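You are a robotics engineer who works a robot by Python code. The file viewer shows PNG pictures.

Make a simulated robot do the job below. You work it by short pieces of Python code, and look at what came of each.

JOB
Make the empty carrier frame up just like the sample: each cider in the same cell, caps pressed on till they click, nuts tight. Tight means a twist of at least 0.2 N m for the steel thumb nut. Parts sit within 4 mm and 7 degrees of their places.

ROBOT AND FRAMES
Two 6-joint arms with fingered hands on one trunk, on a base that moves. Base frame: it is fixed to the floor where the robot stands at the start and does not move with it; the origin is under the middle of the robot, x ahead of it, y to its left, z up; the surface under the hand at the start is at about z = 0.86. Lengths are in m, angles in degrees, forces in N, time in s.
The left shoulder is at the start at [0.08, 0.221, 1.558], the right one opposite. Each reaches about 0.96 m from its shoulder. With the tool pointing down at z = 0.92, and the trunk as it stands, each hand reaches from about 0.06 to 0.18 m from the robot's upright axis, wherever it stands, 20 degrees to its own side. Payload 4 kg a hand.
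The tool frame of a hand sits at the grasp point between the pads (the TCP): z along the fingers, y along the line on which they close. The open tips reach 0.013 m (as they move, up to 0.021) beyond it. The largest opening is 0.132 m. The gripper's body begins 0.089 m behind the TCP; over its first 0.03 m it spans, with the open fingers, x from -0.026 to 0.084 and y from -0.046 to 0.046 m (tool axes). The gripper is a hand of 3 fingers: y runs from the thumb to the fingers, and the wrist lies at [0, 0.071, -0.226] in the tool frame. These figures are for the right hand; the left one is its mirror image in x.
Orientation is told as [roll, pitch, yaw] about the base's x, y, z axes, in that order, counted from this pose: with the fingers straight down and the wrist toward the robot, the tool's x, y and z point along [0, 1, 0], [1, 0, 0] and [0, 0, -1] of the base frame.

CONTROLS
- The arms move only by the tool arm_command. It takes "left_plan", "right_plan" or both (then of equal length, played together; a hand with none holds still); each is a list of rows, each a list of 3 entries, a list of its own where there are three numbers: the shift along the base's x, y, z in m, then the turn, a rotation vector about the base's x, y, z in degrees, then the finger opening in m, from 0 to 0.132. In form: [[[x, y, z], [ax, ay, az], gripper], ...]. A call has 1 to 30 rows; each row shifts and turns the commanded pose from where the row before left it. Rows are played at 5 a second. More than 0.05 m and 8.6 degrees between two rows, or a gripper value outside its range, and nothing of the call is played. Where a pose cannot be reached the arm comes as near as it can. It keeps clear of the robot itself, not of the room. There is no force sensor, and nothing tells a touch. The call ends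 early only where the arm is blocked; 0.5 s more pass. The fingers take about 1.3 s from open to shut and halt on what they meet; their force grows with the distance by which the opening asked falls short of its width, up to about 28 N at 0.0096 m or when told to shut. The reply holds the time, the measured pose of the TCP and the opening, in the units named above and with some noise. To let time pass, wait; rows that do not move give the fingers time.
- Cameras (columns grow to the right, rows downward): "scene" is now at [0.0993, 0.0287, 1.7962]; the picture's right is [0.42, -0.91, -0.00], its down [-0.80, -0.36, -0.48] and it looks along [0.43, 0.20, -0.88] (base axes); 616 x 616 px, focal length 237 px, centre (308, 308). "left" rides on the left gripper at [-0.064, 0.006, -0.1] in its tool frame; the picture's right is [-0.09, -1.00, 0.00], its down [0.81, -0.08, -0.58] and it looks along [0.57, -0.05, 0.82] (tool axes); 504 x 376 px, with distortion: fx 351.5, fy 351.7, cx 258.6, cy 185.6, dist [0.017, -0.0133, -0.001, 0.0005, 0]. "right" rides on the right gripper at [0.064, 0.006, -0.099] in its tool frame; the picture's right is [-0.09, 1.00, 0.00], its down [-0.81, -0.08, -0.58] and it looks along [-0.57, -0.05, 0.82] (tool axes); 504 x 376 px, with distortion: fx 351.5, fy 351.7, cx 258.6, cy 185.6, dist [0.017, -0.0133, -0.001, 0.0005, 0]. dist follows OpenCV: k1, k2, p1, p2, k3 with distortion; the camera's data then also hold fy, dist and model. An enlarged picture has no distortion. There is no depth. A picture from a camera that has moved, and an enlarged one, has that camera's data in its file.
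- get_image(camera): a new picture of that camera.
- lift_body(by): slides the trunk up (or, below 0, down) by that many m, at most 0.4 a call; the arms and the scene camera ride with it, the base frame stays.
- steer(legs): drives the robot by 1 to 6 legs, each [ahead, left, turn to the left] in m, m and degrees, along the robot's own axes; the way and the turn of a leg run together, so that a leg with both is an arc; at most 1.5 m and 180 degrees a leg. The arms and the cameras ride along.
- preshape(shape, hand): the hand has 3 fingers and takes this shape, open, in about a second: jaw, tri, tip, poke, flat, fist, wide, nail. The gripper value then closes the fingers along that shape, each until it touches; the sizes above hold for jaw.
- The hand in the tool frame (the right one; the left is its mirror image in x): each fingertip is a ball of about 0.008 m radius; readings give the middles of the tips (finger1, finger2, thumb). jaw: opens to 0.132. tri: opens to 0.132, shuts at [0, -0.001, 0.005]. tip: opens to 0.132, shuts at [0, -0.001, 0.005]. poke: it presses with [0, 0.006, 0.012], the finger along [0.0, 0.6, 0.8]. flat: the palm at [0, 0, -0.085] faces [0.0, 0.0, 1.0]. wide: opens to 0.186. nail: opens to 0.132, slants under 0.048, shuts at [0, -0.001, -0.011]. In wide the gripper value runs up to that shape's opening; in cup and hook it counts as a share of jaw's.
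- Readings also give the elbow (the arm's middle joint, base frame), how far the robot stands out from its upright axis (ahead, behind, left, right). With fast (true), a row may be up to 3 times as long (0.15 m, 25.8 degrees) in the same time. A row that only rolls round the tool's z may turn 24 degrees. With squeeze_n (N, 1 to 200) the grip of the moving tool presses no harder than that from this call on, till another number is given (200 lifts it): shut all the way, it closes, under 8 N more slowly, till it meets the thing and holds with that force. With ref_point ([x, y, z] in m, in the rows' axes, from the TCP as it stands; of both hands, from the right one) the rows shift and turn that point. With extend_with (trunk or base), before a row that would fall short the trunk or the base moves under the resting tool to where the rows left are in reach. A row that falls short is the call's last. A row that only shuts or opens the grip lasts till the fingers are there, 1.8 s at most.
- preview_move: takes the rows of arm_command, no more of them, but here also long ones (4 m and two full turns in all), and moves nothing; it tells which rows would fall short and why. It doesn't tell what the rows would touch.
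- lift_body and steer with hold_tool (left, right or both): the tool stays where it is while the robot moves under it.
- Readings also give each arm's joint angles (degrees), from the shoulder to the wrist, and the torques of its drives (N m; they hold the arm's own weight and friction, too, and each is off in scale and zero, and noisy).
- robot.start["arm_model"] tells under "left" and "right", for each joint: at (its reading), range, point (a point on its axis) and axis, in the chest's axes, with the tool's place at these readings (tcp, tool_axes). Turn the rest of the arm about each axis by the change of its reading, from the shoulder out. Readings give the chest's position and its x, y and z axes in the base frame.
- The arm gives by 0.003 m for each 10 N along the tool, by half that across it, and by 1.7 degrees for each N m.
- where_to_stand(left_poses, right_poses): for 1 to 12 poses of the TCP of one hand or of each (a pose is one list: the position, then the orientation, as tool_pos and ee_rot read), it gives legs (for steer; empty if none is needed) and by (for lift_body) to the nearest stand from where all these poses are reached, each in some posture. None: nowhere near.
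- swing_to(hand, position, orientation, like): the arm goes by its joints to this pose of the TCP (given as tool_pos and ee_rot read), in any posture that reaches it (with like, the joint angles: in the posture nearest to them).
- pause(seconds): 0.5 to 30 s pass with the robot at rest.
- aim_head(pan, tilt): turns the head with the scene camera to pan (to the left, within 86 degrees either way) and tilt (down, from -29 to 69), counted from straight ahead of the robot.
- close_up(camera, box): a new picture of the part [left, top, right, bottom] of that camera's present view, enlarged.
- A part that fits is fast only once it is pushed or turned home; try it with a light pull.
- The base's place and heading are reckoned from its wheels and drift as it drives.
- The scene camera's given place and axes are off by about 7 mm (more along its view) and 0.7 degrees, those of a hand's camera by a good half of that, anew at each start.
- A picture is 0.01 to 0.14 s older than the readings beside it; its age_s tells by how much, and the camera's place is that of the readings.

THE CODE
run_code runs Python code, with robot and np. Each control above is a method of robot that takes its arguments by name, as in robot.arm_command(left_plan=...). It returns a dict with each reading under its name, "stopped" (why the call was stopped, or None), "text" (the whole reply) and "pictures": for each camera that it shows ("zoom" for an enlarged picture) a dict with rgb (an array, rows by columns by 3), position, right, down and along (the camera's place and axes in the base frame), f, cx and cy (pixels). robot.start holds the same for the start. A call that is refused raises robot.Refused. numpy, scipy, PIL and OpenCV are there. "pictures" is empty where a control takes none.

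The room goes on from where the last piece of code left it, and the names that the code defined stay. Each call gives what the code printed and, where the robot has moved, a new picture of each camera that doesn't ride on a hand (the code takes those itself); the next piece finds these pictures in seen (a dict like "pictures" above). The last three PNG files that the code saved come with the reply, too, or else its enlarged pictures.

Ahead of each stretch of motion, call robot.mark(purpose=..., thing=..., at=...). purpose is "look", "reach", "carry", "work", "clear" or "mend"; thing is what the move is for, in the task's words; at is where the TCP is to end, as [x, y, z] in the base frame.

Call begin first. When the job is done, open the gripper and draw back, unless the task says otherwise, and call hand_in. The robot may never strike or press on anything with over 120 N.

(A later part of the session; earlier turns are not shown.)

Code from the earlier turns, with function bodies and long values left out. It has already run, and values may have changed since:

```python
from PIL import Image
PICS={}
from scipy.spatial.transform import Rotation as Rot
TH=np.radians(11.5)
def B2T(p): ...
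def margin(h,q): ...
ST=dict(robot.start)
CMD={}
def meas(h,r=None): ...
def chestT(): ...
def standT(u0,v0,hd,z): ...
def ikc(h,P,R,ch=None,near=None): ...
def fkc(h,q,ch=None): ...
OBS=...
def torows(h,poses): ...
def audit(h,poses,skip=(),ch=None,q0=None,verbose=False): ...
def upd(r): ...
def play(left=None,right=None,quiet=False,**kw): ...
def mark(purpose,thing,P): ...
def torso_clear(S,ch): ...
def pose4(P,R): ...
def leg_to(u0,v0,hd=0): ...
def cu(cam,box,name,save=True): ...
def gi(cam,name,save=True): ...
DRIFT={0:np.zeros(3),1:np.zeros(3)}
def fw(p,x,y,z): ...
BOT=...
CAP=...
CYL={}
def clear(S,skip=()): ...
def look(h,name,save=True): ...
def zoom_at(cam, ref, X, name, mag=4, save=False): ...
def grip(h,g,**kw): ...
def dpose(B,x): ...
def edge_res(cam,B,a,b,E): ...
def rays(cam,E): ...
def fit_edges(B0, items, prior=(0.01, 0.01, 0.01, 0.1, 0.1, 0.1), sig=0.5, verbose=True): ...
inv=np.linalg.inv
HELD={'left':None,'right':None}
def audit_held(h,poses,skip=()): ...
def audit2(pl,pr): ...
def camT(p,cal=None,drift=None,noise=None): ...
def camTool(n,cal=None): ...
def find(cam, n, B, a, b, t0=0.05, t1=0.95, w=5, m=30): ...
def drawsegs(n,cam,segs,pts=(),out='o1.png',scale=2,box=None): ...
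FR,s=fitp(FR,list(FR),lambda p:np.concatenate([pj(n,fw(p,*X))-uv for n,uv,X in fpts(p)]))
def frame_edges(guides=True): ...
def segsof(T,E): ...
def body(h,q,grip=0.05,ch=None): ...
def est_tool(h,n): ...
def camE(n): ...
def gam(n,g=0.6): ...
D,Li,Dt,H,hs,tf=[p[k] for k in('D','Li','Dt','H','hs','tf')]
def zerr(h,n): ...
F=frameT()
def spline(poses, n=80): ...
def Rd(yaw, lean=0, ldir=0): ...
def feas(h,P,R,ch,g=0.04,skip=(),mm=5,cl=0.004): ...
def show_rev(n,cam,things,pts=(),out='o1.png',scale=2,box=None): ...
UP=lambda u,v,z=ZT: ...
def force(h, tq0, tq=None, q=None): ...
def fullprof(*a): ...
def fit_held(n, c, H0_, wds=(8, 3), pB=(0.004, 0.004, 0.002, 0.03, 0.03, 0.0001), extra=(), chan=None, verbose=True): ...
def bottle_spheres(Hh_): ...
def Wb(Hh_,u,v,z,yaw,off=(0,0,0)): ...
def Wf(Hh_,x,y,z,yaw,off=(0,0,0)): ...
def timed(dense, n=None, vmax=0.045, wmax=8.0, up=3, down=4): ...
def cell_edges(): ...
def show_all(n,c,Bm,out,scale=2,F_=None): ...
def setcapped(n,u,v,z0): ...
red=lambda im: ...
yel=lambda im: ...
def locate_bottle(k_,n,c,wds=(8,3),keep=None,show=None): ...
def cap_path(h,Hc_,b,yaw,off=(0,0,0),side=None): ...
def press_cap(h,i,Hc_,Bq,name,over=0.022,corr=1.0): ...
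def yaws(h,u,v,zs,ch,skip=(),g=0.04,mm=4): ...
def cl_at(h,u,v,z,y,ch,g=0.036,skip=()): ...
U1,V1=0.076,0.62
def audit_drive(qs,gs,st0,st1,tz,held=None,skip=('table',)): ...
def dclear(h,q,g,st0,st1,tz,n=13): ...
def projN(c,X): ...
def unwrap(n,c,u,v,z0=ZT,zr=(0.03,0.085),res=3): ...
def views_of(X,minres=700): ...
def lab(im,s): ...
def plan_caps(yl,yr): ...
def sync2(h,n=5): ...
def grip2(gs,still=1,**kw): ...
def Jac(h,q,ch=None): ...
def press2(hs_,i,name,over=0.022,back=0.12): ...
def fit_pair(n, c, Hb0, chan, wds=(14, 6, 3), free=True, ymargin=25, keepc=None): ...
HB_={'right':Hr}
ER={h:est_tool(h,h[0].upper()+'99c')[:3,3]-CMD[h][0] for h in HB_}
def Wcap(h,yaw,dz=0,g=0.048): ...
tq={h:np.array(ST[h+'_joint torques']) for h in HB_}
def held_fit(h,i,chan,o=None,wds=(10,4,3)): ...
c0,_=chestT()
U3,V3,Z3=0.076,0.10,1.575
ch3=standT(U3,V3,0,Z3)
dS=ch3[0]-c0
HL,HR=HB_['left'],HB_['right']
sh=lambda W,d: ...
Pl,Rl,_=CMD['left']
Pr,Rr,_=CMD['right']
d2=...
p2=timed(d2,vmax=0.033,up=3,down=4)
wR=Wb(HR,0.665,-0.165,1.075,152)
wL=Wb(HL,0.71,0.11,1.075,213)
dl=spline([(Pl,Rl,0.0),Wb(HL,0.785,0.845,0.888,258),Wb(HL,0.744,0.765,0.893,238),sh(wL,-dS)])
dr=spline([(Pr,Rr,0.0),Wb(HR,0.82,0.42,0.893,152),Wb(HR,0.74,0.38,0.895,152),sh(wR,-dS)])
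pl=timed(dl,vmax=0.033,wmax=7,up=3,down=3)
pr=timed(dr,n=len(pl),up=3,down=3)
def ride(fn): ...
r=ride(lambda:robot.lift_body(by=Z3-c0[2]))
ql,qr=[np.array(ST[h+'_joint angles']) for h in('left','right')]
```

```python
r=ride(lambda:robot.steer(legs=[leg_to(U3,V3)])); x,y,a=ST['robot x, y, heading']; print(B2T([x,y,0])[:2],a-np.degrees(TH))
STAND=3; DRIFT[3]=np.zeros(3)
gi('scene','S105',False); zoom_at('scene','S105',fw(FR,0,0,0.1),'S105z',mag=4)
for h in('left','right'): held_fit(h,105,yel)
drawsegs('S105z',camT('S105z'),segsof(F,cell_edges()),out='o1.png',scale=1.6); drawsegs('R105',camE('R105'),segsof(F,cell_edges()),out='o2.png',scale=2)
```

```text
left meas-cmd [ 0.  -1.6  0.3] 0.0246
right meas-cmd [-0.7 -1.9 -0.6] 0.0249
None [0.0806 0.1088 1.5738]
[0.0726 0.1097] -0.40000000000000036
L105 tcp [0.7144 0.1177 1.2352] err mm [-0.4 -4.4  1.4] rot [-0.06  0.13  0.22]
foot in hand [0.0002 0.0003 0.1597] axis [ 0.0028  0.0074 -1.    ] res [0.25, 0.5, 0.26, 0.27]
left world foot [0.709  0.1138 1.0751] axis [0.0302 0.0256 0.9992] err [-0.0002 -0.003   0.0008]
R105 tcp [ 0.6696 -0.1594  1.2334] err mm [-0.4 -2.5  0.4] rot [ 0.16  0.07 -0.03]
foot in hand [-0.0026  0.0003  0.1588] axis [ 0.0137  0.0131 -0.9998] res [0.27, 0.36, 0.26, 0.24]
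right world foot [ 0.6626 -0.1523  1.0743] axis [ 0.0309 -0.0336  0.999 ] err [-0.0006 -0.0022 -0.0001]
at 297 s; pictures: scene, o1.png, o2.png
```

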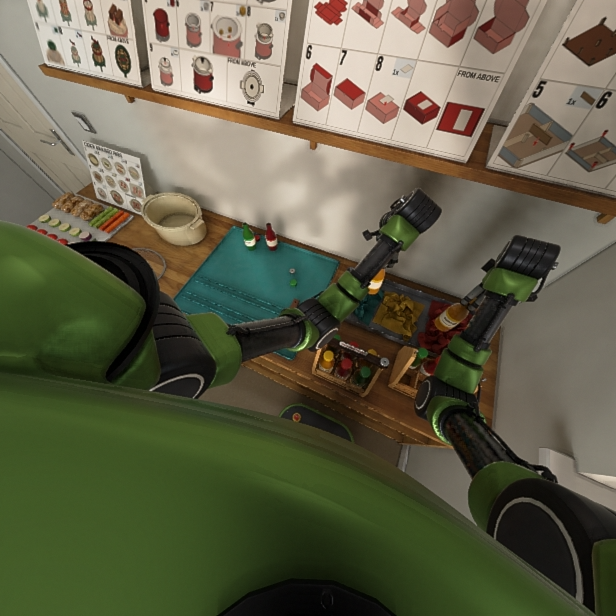

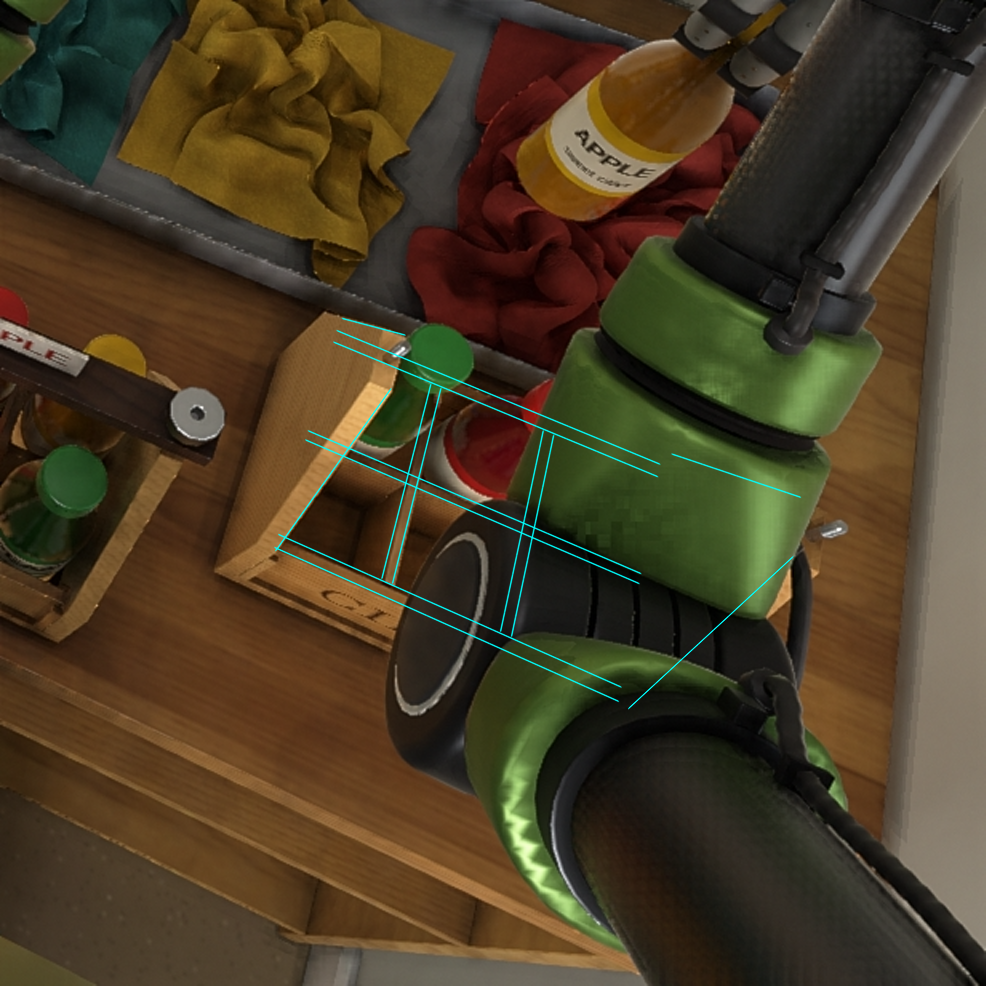

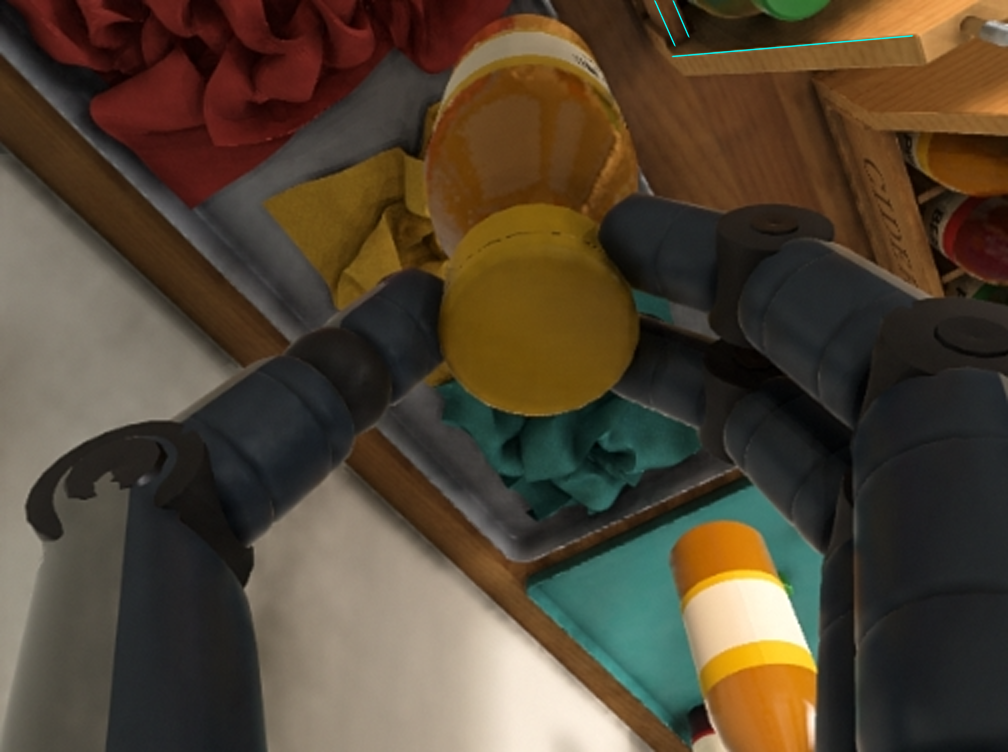

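```python
zoom_at('scene','S105',fw(FR,-0.02,0.07,0.1),'S105y',mag=7); cS=camT('S105y'); cu('right',[300,0,504,152],'R105y',False); cR=camE('R105y')
Lo_=Li+FR['tw']; Fk=F.copy()
def its(Fq,w_):
    it=[find(cS,'S105y',Fq,(-D,Li,hs),(-Dt,Li,H),0.1,0.9,w_),find(cS,'S105y',Fq,(-D,Lo_,hs),(-Dt,Lo_,H),0.1,0.9,w_),find(cS,'S105y',Fq,(D,Lo_,hs),(Dt,Lo_,H),0.1,0.9,w_),find(cS,'S105y',Fq,(-D,Lo_,0),(-D,Lo_,hs),0.1,0.9,w_),find(cS,'S105y',Fq,(-D,Lo_,0),(D,Lo_,0),0.1,0.9,w_),find(cS,'S105y',Fq,(-D,Lo_,0),(-D,0.02,0),0.1,0.9,w_)]
    it+=[find(cR,'R105y',Fq,(D,Li,hs),(Dt,Li,H),0.1,0.9,w_),find(cR,'R105y',Fq,(D,Lo_,hs),(Dt,Lo_,H),0.1,0.9,w_)]
    return it
Fq=F
for w_ in(5,3): it=its(Fq,w_); Fq=fit_edges(Fq,it,prior=(0.005,0.005,0.0005,1e-4,1e-4,0.004))
print((inv(F)@Fq)[:3,3])
drawsegs('S105y',cS,segsof(Fq,cell_edges()+frame_edges(False)),out='o1.png',scale=1.6); drawsegs('R105y',cR,segsof(Fq,cell_edges()+frame_edges(False)),out='o2.png',scale=1.6); print(FR)
```

```text
shift mm [-3.3  0.6  4.6] turn [ 0.   -0.   -0.08] sd [0.3 0.1 0.5] [0.01 0.01 0.08] res px [0.12, 0.32, 0.13, 0.44, 0.12, 0.12, 0.16, 0.2]
shift mm [-0.2  0.   0.3] turn [ 0.   -0.   -0.04] sd [0.2 0.1 0.4] [0.01 0.01 0.07] res px [0.15, 0.35, 0.26, 0.41, 0.1, 0.11, 0.23, 0.2]
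[-0.0035  0.0006  0.0049]
{'cu': 0.5217054044424946, 'cv': -0.1887363952016424, 'psi': -0.028104901412880485, 'z0': 0.8635483407425759, 'tf': 0.010077676541609201, 'D': 0.0754639506786703, 'Li': 0.09620456114038634, 'tw': 0.0115117498315759, 'hs': 0.08122783453492521, 'H': 0.2107773152434367, 'Dt': 0.015547933996220205, 'hst': 0.02265836874279944}
at 297 s; pictures: o1.png, o2.png
```

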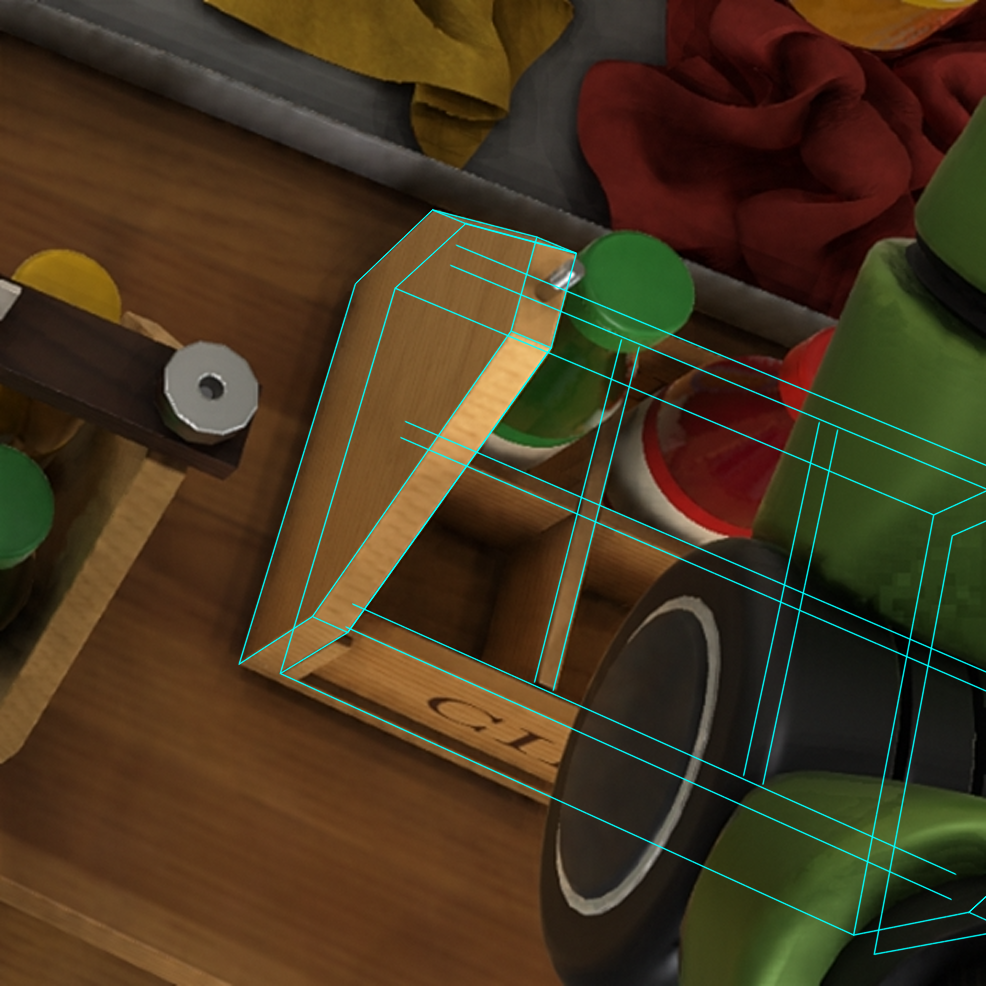

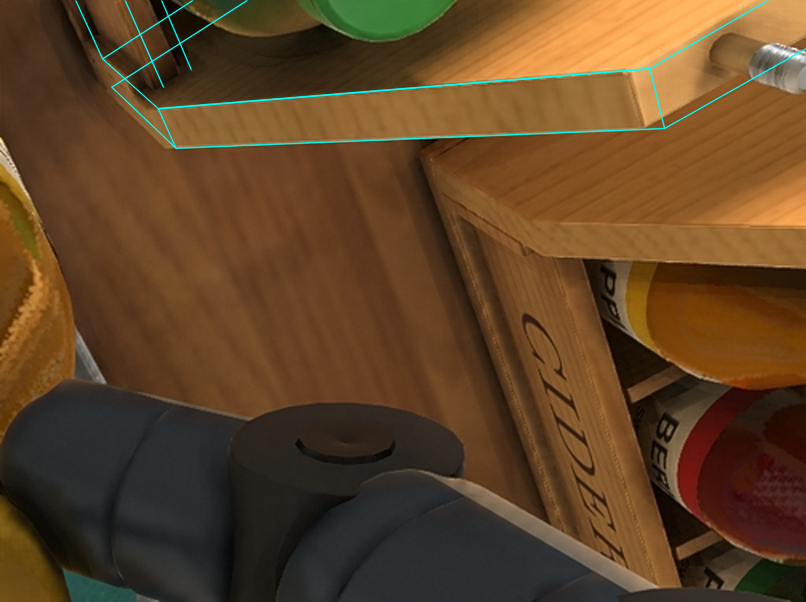

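```python
for sel in(slice(0,6),slice(6,8)):
    Fq=F
    for w_ in(5,3):
        it=its(Fq,w_)[sel]
        if sel.start==6: it+=[find(cR,'R105y',Fq,(Dt,Li,H),(Dt,Lo_,H),0.15,0.85,w_+3,m=10)]
        Fq=fit_edges(Fq,it,prior=(0.005,0.005,1e-6,1e-6,1e-6,0.002))
    print((inv(F)@Fq)[:3,3])
HR=HB_['right']; off=ER['right']*[1,0.6,0]
d2=spline([tuple(CMD['right']),Wf(HR,0.06,0.028,0.205,152,off),Wf(HR,0.0,0.03,0.198,153,off),Wf(HR,-0.036,0.040,0.175,155,off),Wf(HR,-0.039,0.052,0.125,157,off),Wf(HR,-0.0345,0.0605,0.094,158,off),Wf(HR,-0.034,0.0615,0.085,158,off)],160)
pr=timed(d2,vmax=0.03,up=3,down=4); audit('right',pr); audit_held('right',pr); audit2([tuple(CMD['left'])],pr)
print(robot.preview_move(right_plan=torows('right',pr+[Wf(HR,-0.033,0.066,0.04,158),Wf(HR,-0.033,0.066,0.008,158)]))['text'][:150])
```

```text
shift mm [-1.6 -0.6  0. ] turn [ 0.    0.   -0.13] sd [0.2 0.1 0. ] [0.   0.   0.09] res px [0.24, 0.3, 0.74, 0.28, 0.34, 0.71]
shift mm [-0.1 -0.   0. ] turn [ 0.    0.   -0.05] sd [0.2 0.1 0. ] [0.   0.   0.08] res px [0.21, 0.37, 0.69, 0.24, 0.38, 0.62]
[-0.0017 -0.0007  0.    ]
shift mm [-2.1  1.1  0. ] turn [ 0.   -0.   -0.01] sd [0.2 0.1 0. ] [0.   0.   0.11] res px [0.24, 0.17, 0.03]
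shift mm [-0.2  0.1  0. ] turn [ 0. -0.  0.] sd [0.2 0.1 0. ] [0.   0.   0.11] res px [0.17, 0.26, 0.08]
[-0.0023  0.0012  0.    ]
right 13 rows; joint margin (np.float64(6.5), 7) max dq 5.9 clear ((0.028, 'frame', 25), 12) q end [  -4.  -12.    0.  131.  -16.  -83. -159.]
right held clear ((0.006, 'frame', 3), 12) [0.072, 0.061, 0.046, 0.032, 0.028, 0.025, 0.026, 0.027, 0.02, 0.014, 0.009, 0.007, 0.006]
hand to hand [0.117 0.121 0.13  0.143 0.158 0.17  0.18  0.181 0.176 0.172 0.168 0.168 0.168]
every row is in reach
right fingertips at the last pose, as now bent (base frame): [[0.485, -0.034, 1.026], [0.49, -0.01, 1.026], [0.528, -0.029, 1.02
at 297 s; pictures: scene
```

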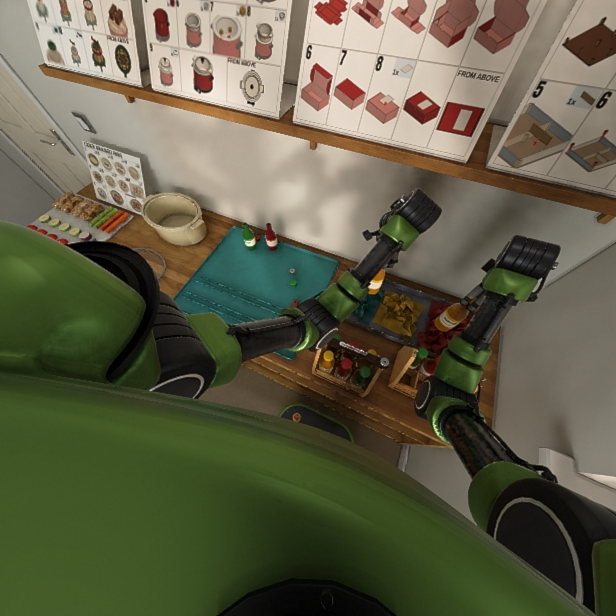

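```python
def moveF(dx,dy,dpsi=0.0):
    global F
    old=F.copy(); p=fw(FR,dx,dy,0); FR['cu'],FR['cv']=float(p[0]),float(p[1]); FR['psi']+=dpsi; F=pose4([FR['cu'],FR['cv'],FR['z0']],Rot.from_euler('z',FR['psi']).as_matrix()); M=F@inv(old)
    for n in list(CYL):
        if n.startswith('p'): u,v,*rest=CYL[n]; q=M@[u,v,0.9,1]; CYL[n]=(q[0],q[1],*rest)
    for n in('railB','ldiv','railF','cdR','cdL'): lo,hi=OBS[n]; d=(F-old)[:3,3]; OBS[n]=(list(np.array(lo)+d),list(np.array(hi)+d))
moveF(-0.002,0.0003)
d2=spline([tuple(CMD['right']),Wf(HR,0.06,0.028,0.205,152,off),Wf(HR,0.0,0.03,0.198,153,off),Wf(HR,-0.036,0.040,0.175,155,off),Wf(HR,-0.039,0.052,0.125,157,off),Wf(HR,-0.0345,0.0605,0.094,158,off),Wf(HR,-0.034,0.062,0.085,158,off)],160)
pr=timed(d2,vmax=0.03,up=3,down=4); assert audit('right',pr) is not None
mark('carry','apple cider',Wf(HR,-0.033,0.066,0.01,158)[0]); r=play(right=pr)
Bh=held_fit('right',106,yel); print((inv(F)@Bh)[:3,2:])
gi('scene','S106',False); zoom_at('scene','S106',fw(FR,-0.033,0.05,0.1),'S106y',mag=7)
cu('right',[100,0,400,224],'R106y',False); show_all(gam('R106y',0.7),camE('R106y'),Bh,'o1.png'); show_all(gam('S106y',0.8),camT('S106y'),Bh,'o2.png',scale=1.5)
```

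```text
right 14 rows; joint margin (np.float64(6.7), 7) max dq 5.4 clear ((0.028, 'frame', 25), 13) q end [  -4.  -12.    0.  131.  -16.  -83. -158.]
right P [ 0.4889 -0.1271  1.1087] rpy [  0.8  -1.1 158. ] err mm [-1.2 -1.7  1.3] rot [0.1 0.3 0. ] grip 0.0251 q [-3.4, -12.4, 0.0, 132.1, -16.0, -83.7, -158.8] tq [-2.91, 3.97, -0.31, 10.05, -0.8, 0.77, -0.04]
R106 tcp [ 0.4893 -0.1272  1.1101] err mm [-0.8 -1.8  2.7] rot [0.2  0.18 0.04]
foot in hand [-0.0031 -0.0009  0.1595] axis [ 0.0152  0.025  -0.9996] res [0.47, 0.22, 0.3, 0.21]
right world foot [ 0.4876 -0.1254  0.9499] axis [-0.0071  0.0003  1.    ] err [-0.001  -0.0017  0.002 ]
[[-0.0071 -0.0338]
 [ 0.0001  0.062 ]
 [ 1.      0.0863]]
at 301 s; pictures: scene, o1.png, o2.png
```

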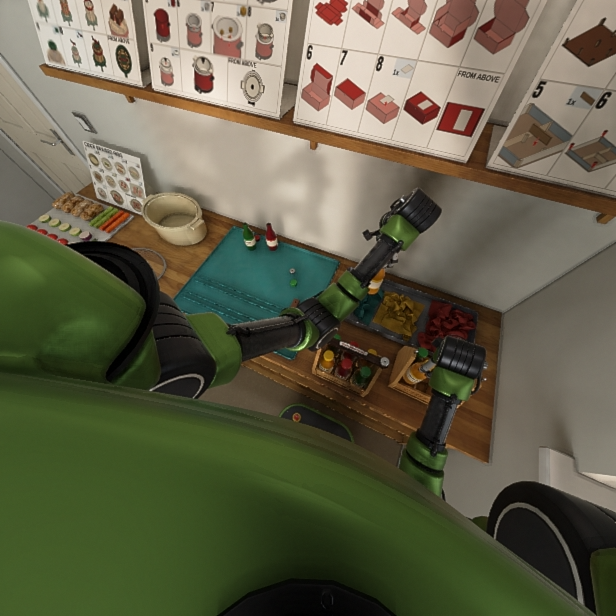

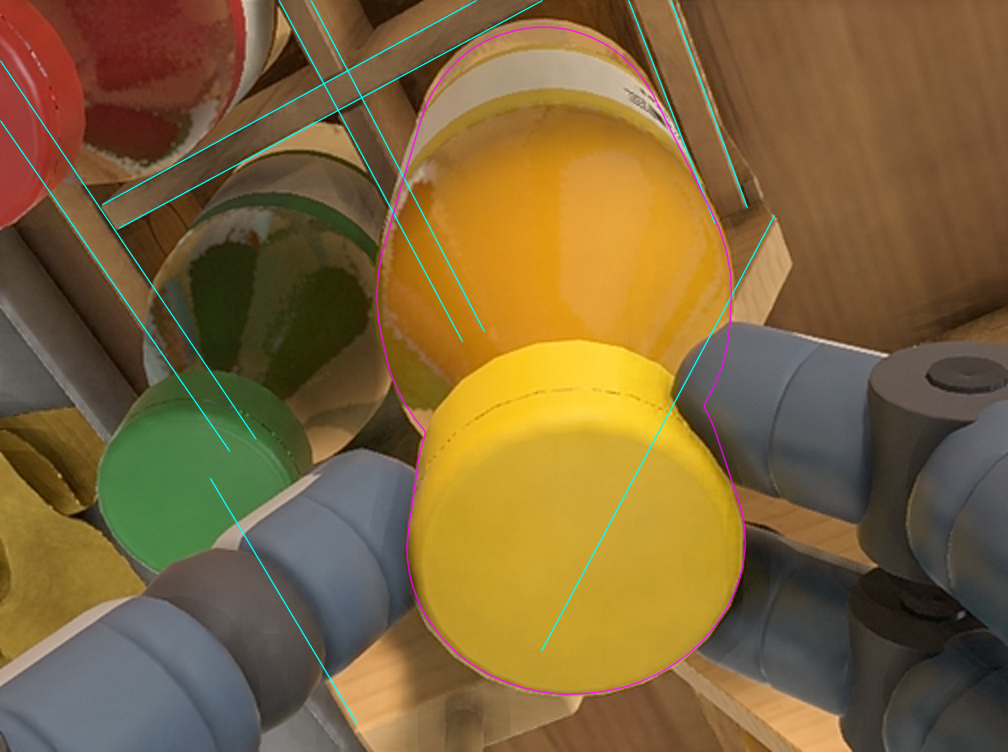

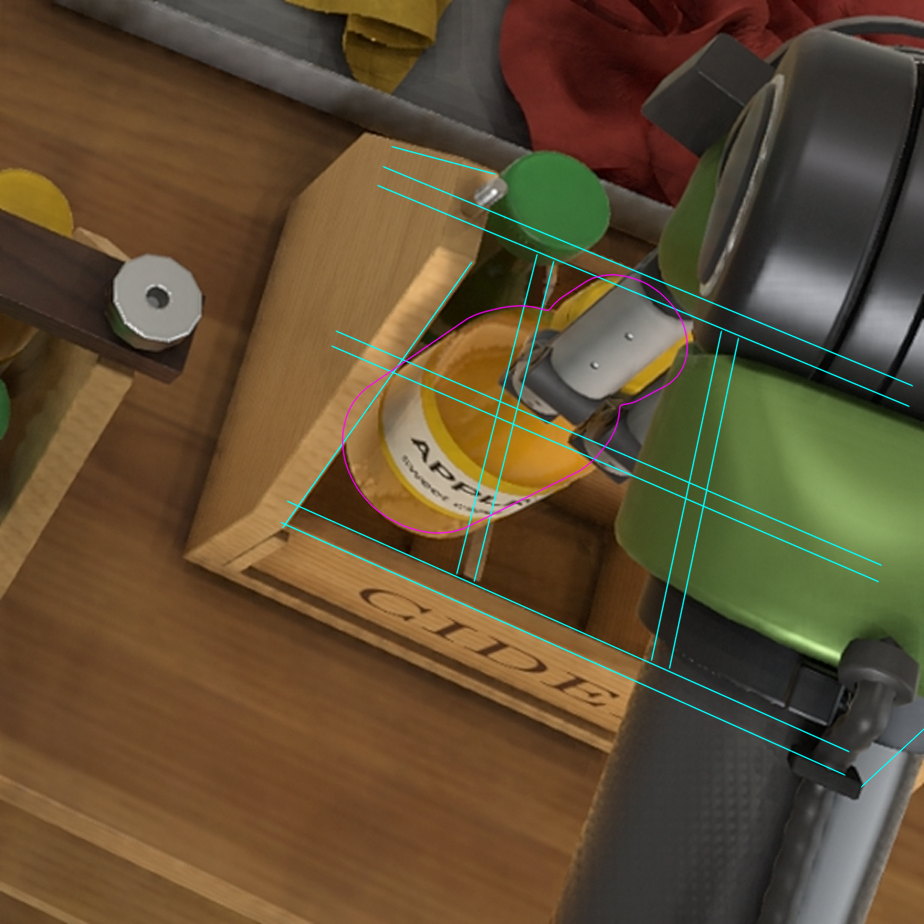

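```python
n_='R106y'; cT=camTool(n_); cE=camE(n_); TW=est_tool('right','R106')
Hq=HB_['right']; Hq=dpose(Hq@UP(0,0,0.15),np.array([0,0,0,0,-0.009,0]))@UP(0,0,-0.15)
for H0_ in(Hq,dpose(HB_['right']@UP(0,0,0.15),np.array([0,0,0,0,0.009,0]))@UP(0,0,-0.15)):
    Hq2,zq,E=fit_pair(n_,cT,H0_,yel,wds=(5,3,2),free=False); print((inv(F)@TW@Hq2)[:3,2:].T)
show_rev(gam(n_,0.7),cT,[(fullprof(),Hq2)],pts=E,out='o1.png')
def celloff(n,c,edges,w_=5):
    # sideways offset (frame axes, mm) of single edges seen in a picture
    for nm,a,b,ax in edges:
        it=find(c,n,F,a,b,0.05,0.95,w_); E=rays(c,it[3]); ds=np.linspace(-0.004,0.004,81); e=np.eye(3)[ax]
        m=[np.median(edge_res(c,F,np.array(a)+d*e,np.array(b)+d*e,E)) for d in ds]; i=int(np.argmin(np.abs(m))); print(nm,round(ds[i]*1000,1),'spread',round(float(np.median(np.abs(edge_res(c,F,np.array(a)+ds[i]*e,np.array(b)+ds[i]*e,E)))),2),end=' | ')
    print()
z=0.072
celloff(n_,cE,[('rail in',(-0.063,0.05,z),(-0.063,0.07,z),0),('rail out',(-0.071,0.052,z),(-0.071,0.09,z),0),('long f',(-0.003,0.04,z),(-0.003,0.055,z),0),('long b',(0.003,0.04,z),(0.003,0.055,z),0),('cd l',(-0.035,0.036,z),(-0.008,0.036,z),1),('cd r',(-0.03,0.030,z),(-0.008,0.030,z),1),('cd l2',(0.008,0.036,z),(0.05,0.036,z),1)],w_=4)
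```

```text
R106y foot in hand [-0.0017 -0.001   0.1594] axis [ 0.0056  0.0248 -0.9997] cap at 0.1468 +- 0.0 res [0.41, 0.32, 0.28, 0.27]
[[-0.0036  0.009   1.    ]
 [-0.0343  0.0607  0.0864]]
R106y foot in hand [-0.0016 -0.001   0.1595] axis [ 0.0054  0.0246 -0.9997] cap at 0.1468 +- 0.0 res [0.41, 0.28, 0.27, 0.26]
[[-0.0034  0.0091  1.    ]
 [-0.0343  0.0606  0.0864]]
rail in 0.9 spread 1.64 | rail out -1.3 spread 0.11 | long f 1.1 spread 0.45 | long b 0.8 spread 0.01 | cd l -0.2 spread 0.71 | cd r -0.2 spread 0.19 | cd l2 0.0 spread 0.41 |
at 301 s; pictures: o1.png
```

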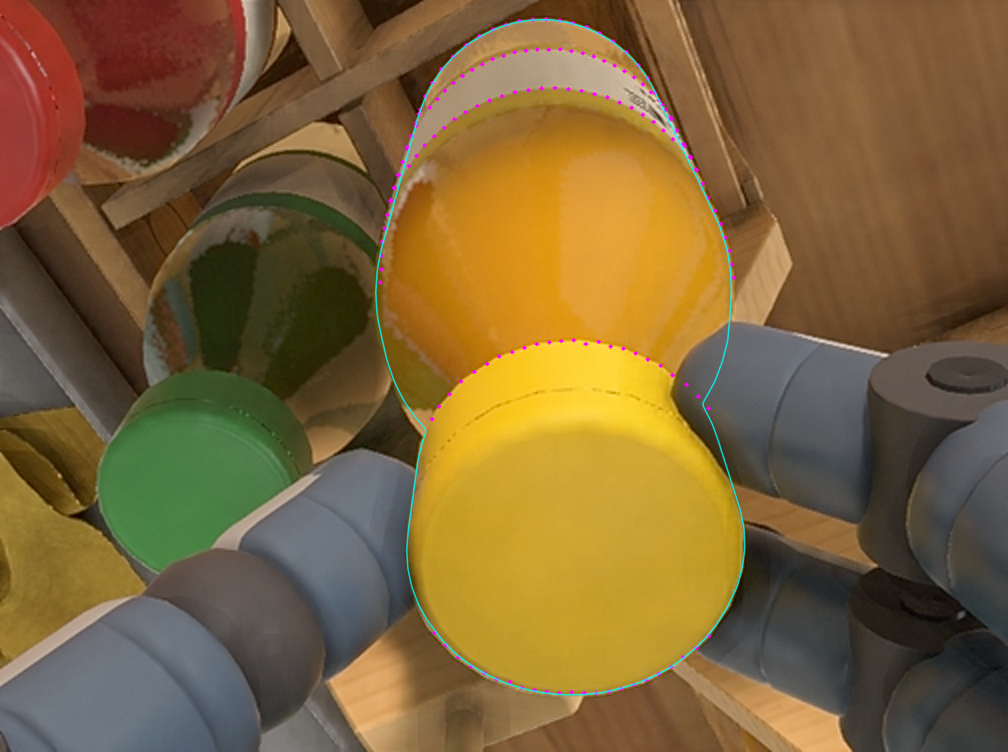

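```python
HB_['right']=HR=Hq2; HELD['right']=bottle_spheres(HR); off=ER['right'].copy()
pr=[Wf(HR,-0.0332,y,z,158,off) for y,z in((0.064,0.0835),(0.0658,0.080),(0.066,0.075),(0.066,0.069),(0.066,0.064))]
tq={'right':np.array(ST['right_joint torques'])}; r=play(right=pr,quiet=True); e=zerr('right','R107'); print(e-off,force('right',tq['right']))
cu('right',[100,0,400,224],'R107y',False); TW=est_tool('right','R107'); Hq2,zq,E=fit_pair('R107y',camTool('R107y'),HR,yel,wds=(5,3,2),free=False); print((inv(F)@TW@Hq2)[:3,2:].T)
show_all(gam('R107y',0.7),camE('R107y'),TW@Hq2,'o1.png',scale=1.5)
```

```text
R107 tcp [ 0.4926 -0.1225  1.0854] err mm [ 0.7 -0.9  0.4] rot [-0.01  0.02  0.01]
[ 0.0007  0.0001 -0.0016] [-0.1 -0.2  1.8]
R107y foot in hand [-0.0021 -0.0011  0.1594] axis [ 0.0081  0.0248 -0.9997] cap at 0.1468 +- 0.0 res [0.3, 0.36, 0.47, 0.26]
[[-0.0008 -0.0015  1.    ]
 [-0.0322  0.0664  0.0625]]
at 303 s; pictures: scene, o1.png
```

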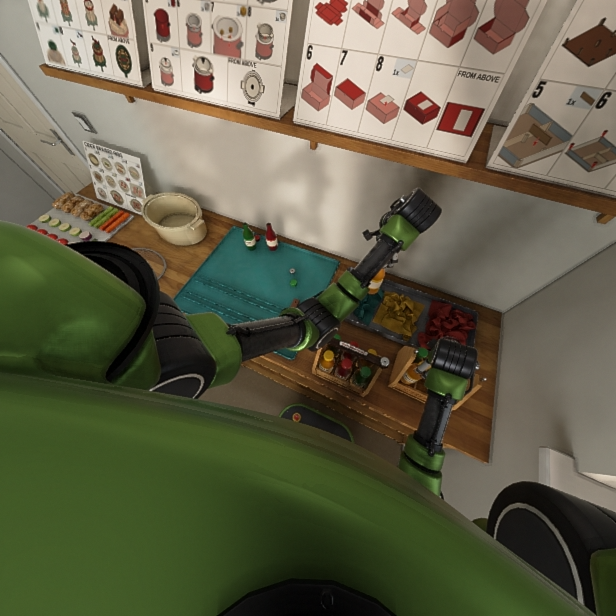

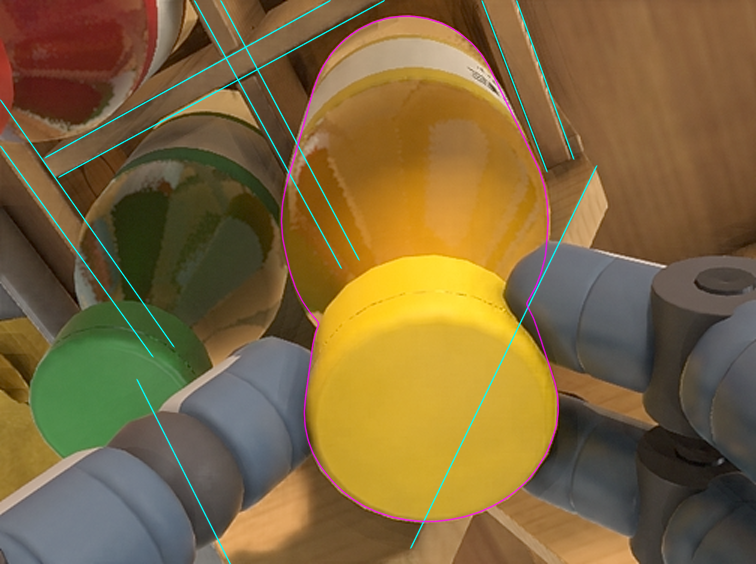

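```python
HB_['right']=HR=Hq2; off=TW[:3,3]-CMD['right'][0]; off[2]=0.0
pr=[Wf(HR,-0.033,0.066,z,158,off) for z in(0.055,0.042,0.029,0.018,0.012,0.0085)]; audit('right',pr)
r=play(right=pr,quiet=True); e=zerr('right','R108'); print(e-off,force('right',tq['right'])); TW=est_tool('right','R108'); print((inv(F)@TW@HR)[:3,2:].T)
assert (inv(F)@TW@HR)[2,3]<0.0125
mark('clear','apple cider',CMD['right'][0]+[0,0,0.04]); grip('right',0.038); look('right','R109',False)
setcapped('pFL',*fw(FR,-0.033,0.066,0.010)); HELD['right']=None
show_all(gam('R109',0.7),camE('R109'),UP(*fw(FR,-0.033,0.066,0.010)),'o1.png',scale=1.8)
sk=('r2','b2','b2n')
for tz in(1.2,1.25,1.3,1.35):
    for ln in(0,4,8):
        ch=standT(0.078,0.56,0,tz); o=[]
        for y in range(180,250,5):
            a=feas('left',[*CAP['r2'],0.88],Rd(y,ln,0),ch,g=0.044,skip=sk); b=all(feas('left',[*BOT['b3'],z],Rd(y-8,ln,-8),ch,g=0.03,skip=('b3','b3n','b2','b2n')) is not None for z in(1.0,1.05))
            if a is not None: o.append((y,int(a[3]),b))
        print(tz,ln,o)
```

```text
right 6 rows; joint margin (np.float64(15.7), 0) max dq 2.3 clear ((0.007, 'frame', 25), 3) q end [  -4.  -15.    0.  121.  -17.  -71. -154.]
R108 tcp [ 0.4911 -0.1232  1.0329] err mm [-0.2 -1.6  1.5] rot [ 0.14 -0.12  0.07]
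[-0.0002 -0.0001  0.0021] [1.5 0.7 1.7]
[[-0.0025 -0.0022  1.    ]
 [-0.0328  0.0663  0.0106]]
clock 305.7 grip 0.0385 [[0.0113, 0.0269, 0.0051], [-0.0119, 0.0275, 0.0046], [0.0004, -0.0287, 0.0042]]
R109 tcp [ 0.4908 -0.1231  1.0319] err mm [-0.4 -1.4  0.5] rot [ 0.16 -0.01 -0.  ]
1.2 0 [(220, 21, True)]
1.2 4 [(215, 39, True), (220, 37, True), (225, 33, True), (230, 29, True), (235, 22, True)]
1.2 8 [(210, 49, True), (215, 48, True), (220, 46, True), (225, 43, True), (230, 40, True), (235, 37, True), (240, 33, True), (245, 27, True)]
1.25 0 []
1.25 4 [(215, 33, True), (220, 29, True), (225, 24, True)]
1.25 8 [(210, 44, True), (215, 42, True), (220, 40, True), (225, 37, True), (230, 34, True), (235, 29, True), (240, 22, True)]
1.3 0 []
1.3 4 [(215, 14, True)]
1.3 8 [(210, 36, True), (215, 34, True), (220, 30, True), (225, 25, True), (230, 17, True)]
1.35 0 []
1.35 4 []
1.35 8 [(210, 15, True)]
at 306 s; pictures: scene, o1.png
```

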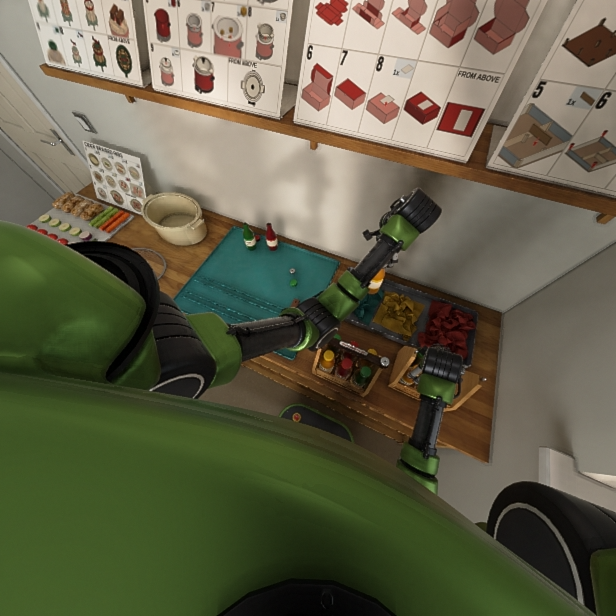

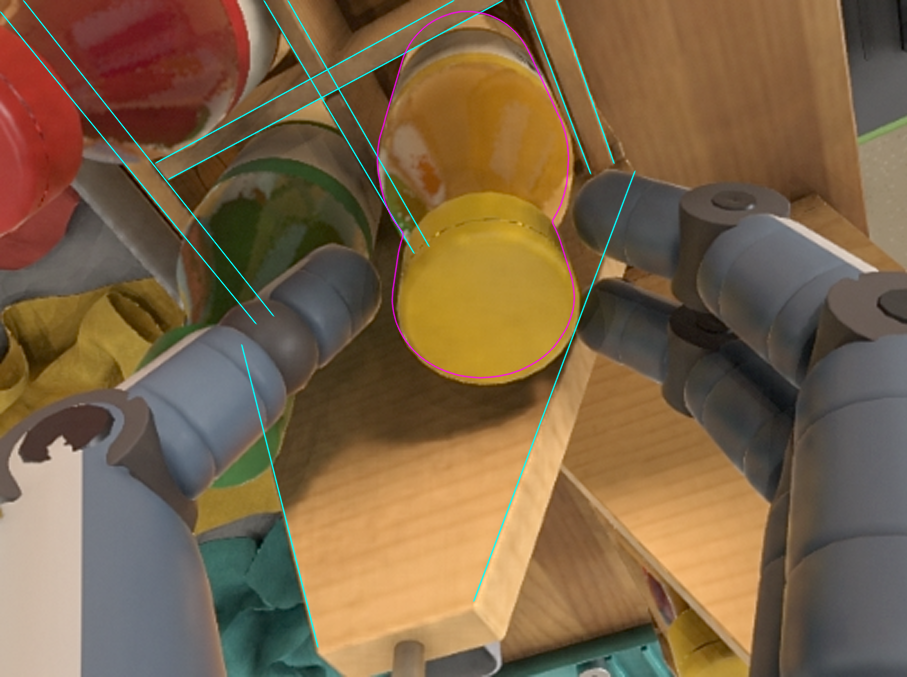

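```python
HL=HB_['left']; cT=camTool('L105')
def cam_at(W,cT):
    T_=pose4(W[0],W[1]); q=dict(cT); q.update(position=(T_@np.r_[cT['position'],1])[:3],**{k_:T_[:3,:3]@cT[k_] for k_ in('right','down','along')}); return q
for u,v,z,y in((0.68,-0.16,1.03,165),(0.69,-0.15,1.02,160),(0.675,-0.17,1.0,160),(0.68,-0.17,1.0,170),(0.70,-0.14,1.03,170)):
    W=Wb(HL,u,v,z,y); q=ikc('left',W[0],W[1]); c=cam_at(W,cT)
    print((u,v,z,y),None if q is None else (np.round(q),round(margin('left',q))),[np.round(projN(c,np.array([fw(FR,0.033+0.0267*np.cos(a),yy+0.0267*np.sin(a),0.073) for a in np.radians([-50,0,50])]))).tolist() for yy in(0.066,0.0)])
Image.fromarray(PICS['L105']['rgb']).save('o1.png')
```

```text
(0.68, -0.16, 1.03, 165) (array([ -45.,   51.,    0.,   52.,  -20.,  -69., -148.]), 24) [[[136.0, 21.0], [138.0, -5.0], [120.0, -30.0]], [[157.0, 89.0], [160.0, 68.0], [144.0, 48.0]]]
(0.69, -0.15, 1.02, 160) (array([ -43.,   51.,    0.,   52.,  -16.,  -66., -155.]), 17) [[[130.0, 47.0], [130.0, 22.0], [111.0, 0.0]], [[157.0, 111.0], [158.0, 91.0], [141.0, 73.0]]]
(0.675, -0.17, 1.0, 160) (array([ -45.,   51.,    0.,   48.,  -18.,  -63., -151.]), 21) [[[129.0, 26.0], [129.0, -3.0], [107.0, -28.0]], [[158.0, 97.0], [159.0, 75.0], [141.0, 55.0]]]
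(0.68, -0.17, 1.0, 170) (array([ -46.,   54.,    0.,   43.,  -25.,  -65., -139.]), 33) [[[120.0, 2.0], [125.0, -27.0], [105.0, -57.0]], [[139.0, 80.0], [144.0, 58.0], [128.0, 34.0]]]
(0.7, -0.14, 1.03, 170) (array([ -43.,   52.,    0.,   51.,  -22.,  -70., -145.]), 27) [[[119.0, 34.0], [123.0, 10.0], [106.0, -15.0]], [[136.0, 100.0], [140.0, 80.0], [126.0, 61.0]]]
at 306 s; pictures: o1.png
```

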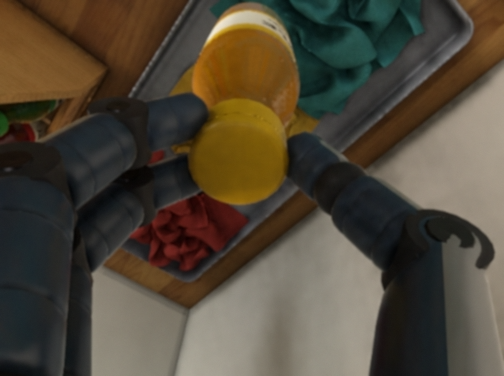

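```python
offL=ER['left']*[1,0.6,0]; wLook=Wb(HL,0.69,-0.157,1.02,160,offL)
Ls=[wLook,Wf(HL,0.09,-0.061,0.12,152),Wf(HL,0.033,-0.066,0.085,148),Wf(HL,0.033,-0.066,0.01,148)]
SL=np.concatenate([body('left',ikc('left',W[0],W[1]),0.04) for W in Ls]+[body('left',ikc('left',fw(FR,0.033,y,z),Rd(yw)),0.04) for y in(0,0.066) for z in(0.168,0.24) for yw in(180,200) if ikc('left',fw(FR,0.033,y,z),Rd(yw)) is not None])
qn=np.array(ST['right_joint angles']); print(qn); best=[]; rs=np.random.RandomState(1)
for i in range(6000):
    q=np.array([rs.uniform(0,70),rs.uniform(-40,30),0,rs.uniform(105,140),rs.uniform(-40,50),rs.uniform(-105,-50),rs.uniform(-20,30)])
    S=body('right',q,0.048); c=clear(S)
    if c[0]<0.06: continue
    hh=(np.linalg.norm(S[:,None,:3]-SL[None,:,:3],axis=2)-S[:,None,3]-SL[None,:,3]).min()
    if hh<0.05 or torso_clear(S,chestT())<0.02: continue
    P,R,_=fkc('right',q)
    if P[2]<1.15: continue
    best.append((np.linalg.norm((q-qn)[:6]*[1,1,1,1,0.4,0.5]),q,P,c,hh,R[:,2]))
best.sort(key=lambda x:x[0])
for b in best[:6]: print(round(b[0]),np.round(b[1]),b[2],b[3],round(b[4],3),np.round(b[5],2))
```

```text
[  -3.7  -15.6    0.   121.4  -16.6  -70.7 -154.4]
68 [ 40.  25.   0. 137.  44. -97.  -3.] [ 0.64   -0.3171  1.578 ] (0.071, 'side', 18) 0.058 [0.94 0.   0.34]
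69 [ 40.  26.   0. 138.  47. -93. -20.] [ 0.6282 -0.2816  1.6081] (0.074, 'side', 18) 0.06 [0.88 0.21 0.43]
at 306 s; pictures: none, as the robot has not moved
```

```python
def hh_(S,S2): return (np.linalg.norm(S[:,None,:3]-S2[None,:,:3],axis=2)-S[:,None,3]-S2[None,:,3]).min()
for j7 in((-155,-120),(-30,30),(100,150)):
    best=[]
    for i in range(5000):
        q=np.array([rs.uniform(0,100),rs.uniform(-55,40),0,rs.uniform(90,140),rs.uniform(-70,70),rs.uniform(-105,0),rs.uniform(*j7)])
        S=body('right',q,0.048); c=clear(S)
        if c[0]<0.05: continue
        hh=hh_(S,SL)
        if hh<0.04 or torso_clear(S,chestT())<0.02: continue
        P,R,_=fkc('right',q)
        best.append((np.linalg.norm((q-qn)[:6]*[1,1,1,1,0.4,0.5]),q,P,c,hh,R[:,2]))
    best.sort(key=lambda x:x[0]); print(j7,len(best))
    for b in best[:5]: print(round(b[0]),np.round(b[1]),b[2],b[3],round(b[4],3),np.round(b[5],2),dclear('right',b[1],0.048,(U3,V3),(0.076,0.75),1.575))
```

```text
(-155, -120) 7
56 [  34.   14.    0.  139.   25.  -36. -132.] [ 0.6377 -0.2778  1.5773] (0.092, 'side', 22) 0.044 [0.95 0.29 0.1 ] 0.086
61 [  36.   12.    0.  137.   43.  -27. -129.] [ 0.6103 -0.2675  1.6044] (0.088, 'side', 20) 0.053 [0.84 0.43 0.34] 0.081
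61 [  35.   20.    0.  139.   17.  -23. -120.] [ 0.6094 -0.298   1.6742] (0.075, 'side', 22) 0.044 [0.89 0.24 0.39] 0.069
70 [  38.   23.    0.  137.   67.  -40. -142.] [ 0.5842 -0.2034  1.6605] (0.079, 'side', 18) 0.053 [0.65 0.71 0.27] 0.072
70 [  38.   27.    0.  139.   64.  -59. -137.] [ 0.5867 -0.1747  1.6199] (0.084, 'side', 18) 0.053 [ 0.63  0.78 -0.02] 0.076
(-30, 30) 7
48 [ 32.   8.   0. 140.   4. -52. -12.] [ 0.595  -0.3693  1.5851] (0.059, 'side', 29) 0.042 [ 0.66 -0.26  0.7 ] 0.054
54 [ 37.   2.   0. 140.  42. -50.   0.] [ 0.5804 -0.3522  1.5606] (0.074, 'side', 25) 0.048 [ 0.64 -0.35  0.69] 0.068
67 [ 47.  14.   0. 138.  56. -62.  -8.] [ 0.5704 -0.3707  1.626 ] (0.05, 'side', 18) 0.089 [ 0.65 -0.16  0.74] 0.043
69 [ 37.  28.   0. 136.  61. -54.   5.] [ 0.5781 -0.3087  1.7567] (0.082, 'side', 18) 0.043 [ 0.44 -0.11  0.89] 0.074
70 [ 39.  24.   0. 140.  60. -38. -19.] [ 0.4969 -0.3036  1.7786] (0.085, 'side', 18) 0.057 [0.13 0.01 0.99] 0.078
(100, 150) 2
70 [ 36.  28.   0. 136.  70. -69. 133.] [ 0.6484 -0.2474  1.5618] (0.085, 'side', 18) 0.041 [ 0.94  0.12 -0.33] 0.078
82 [ 45.  39.   0. 138.  65. -76. 126.] [ 0.612  -0.3338  1.6405] (0.06, 'side', 18) 0.059 [ 0.95 -0.2  -0.22] 0.052
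at 306 s; pictures: none, as the robot has not moved
```

```python
for j7 in((-155,-120),(-30,30),(100,150)):
    best=[]
    for i in range(5000):
        q=np.array([rs.uniform(-10,60),rs.uniform(-58,10),0,rs.uniform(100,140),rs.uniform(-60,60),rs.uniform(-105,-20),rs.uniform(*j7)])
        S=body('right',q,0.048); c=clear(S)
        if c[0]<0.045: continue
        hh=hh_(S,SL)
        if hh<0.045 or torso_clear(S,chestT())<0.008: continue
        P,R,_=fkc('right',q)
        best.append((np.linalg.norm((q-qn)[:6]*[1,1,1,1,0.4,0.5]),q,P,c,hh,R[:,2]))
    best.sort(key=lambda x:x[0]); print(j7,len(best))
    for b in best[:6]: print(round(b[0]),np.round(b[1]),b[2],b[3],round(b[4],3),np.round(b[5],2),dclear('right',b[1],0.048,(U3,V3),(0.076,0.75),1.575))
```

```text
(-155, -120) 129
20 [  -7.  -29.    0.  108.  -18.  -79. -153.] [ 0.2498 -0.1328  0.9053] (0.045, 'table', 32) 0.066 [-0.58 -0.06 -0.82] -0.006
21 [  -5.  -29.    0.  111.  -29.  -92. -134.] [ 0.2407 -0.1517  0.9342] (0.072, 'sampleH', 18) 0.048 [-0.59 -0.   -0.8 ] 0.004
21 [  -9.  -30.    0.  111.  -32.  -83. -145.] [ 0.2556 -0.176   0.931 ] (0.069, 'table', 29) 0.055 [-0.54 -0.22 -0.81] -0.001
22 [  -4.  -36.    0.  117.    3.  -69. -148.] [ 0.2617 -0.0468  0.9303] (0.055, 'sample', 21) 0.064 [-0.39  0.36 -0.85] 0.012
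22 [  -6.  -32.    0.  116.  -44.  -85. -123.] [ 0.2735 -0.2     0.9538] (0.091, 'table', 26) 0.045 [-0.37 -0.2  -0.91] 0.008
23 [   0.  -36.    0.  120.  -39.  -78. -139.] [ 0.2473 -0.2109  0.9618] (0.109, 'table', 26) 0.056 [-0.42 -0.2  -0.89] 0.028
(-30, 30) 88
24 [ -4. -34.   0. 114. -40. -89. -25.] [ 0.3612 -0.2132  0.9446] (0.049, 'railF', 25) 0.067 [ 0.47 -0.26 -0.84] -0.012
27 [ -8. -42.   0. 120. -23. -66.  27.] [ 0.3982 -0.1841  0.9943] (0.057, 'pFLn', 24) 0.078 [ 0.8  -0.35 -0.48] -0.01
28 [   0.  -35.    0.  117.  -50. -100.   22.] [ 0.3295 -0.3131  1.0356] (0.102, 'frame', 24) 0.057 [ 0.39 -0.81 -0.43] -0.006
29 [ -5. -41.   0. 126. -10. -94.  23.] [ 0.3237 -0.1729  0.9789] (0.079, 'sample', 22) 0.054 [ 0.5  -0.35 -0.79] 0.001
31 [ -0. -40.   0. 110. -30. -96. -15.] [ 0.2353 -0.2061  0.8944] (0.073, 'table', 25) 0.13 [ 0.23 -0.27 -0.93] 0.078
31 [ -9. -44.   0. 129. -30. -77.  -4.] [ 0.3869 -0.1697  1.0315] (0.059, 'pFLn', 24) 0.059 [ 0.78 -0.15 -0.61] -0.009
(100, 150) 164
19 [ -1. -24.   0. 106. -16. -86. 103.] [ 0.3374 -0.2581  0.9491] (0.046, 'table', 29) 0.046 [-0.16 -0.82 -0.55] -0.036
20 [ -2. -31.   0. 111.  -8. -79. 136.] [ 0.2567 -0.2033  0.9254] (0.057, 'table', 32) 0.069 [-0.43 -0.57 -0.7 ] -0.002
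20 [ -6. -30.   0. 109. -27. -62. 139.] [ 0.3449 -0.2516  0.9483] (0.051, 'table', 26) 0.07 [-0.11 -0.8  -0.59] -0.038
23 [ -2. -31.   0. 106. -26. -79. 129.] [ 0.2538 -0.2717  0.9463] (0.069, 'table', 32) 0.093 [-0.37 -0.81 -0.45] -0.001
23 [ -9. -30.   0. 106. -31. -68. 127.] [ 0.3313 -0.2643  0.951 ] (0.047, 'table', 29) 0.084 [-0.05 -0.9  -0.44] -0.022
23 [ -4. -34.   0. 108.  -3. -82. 107.] [ 0.2501 -0.2071  0.9068] (0.078, 'table', 32) 0.095 [-0.23 -0.68 -0.7 ] 0.009
at 306 s; pictures: none, as the robot has not moved
```

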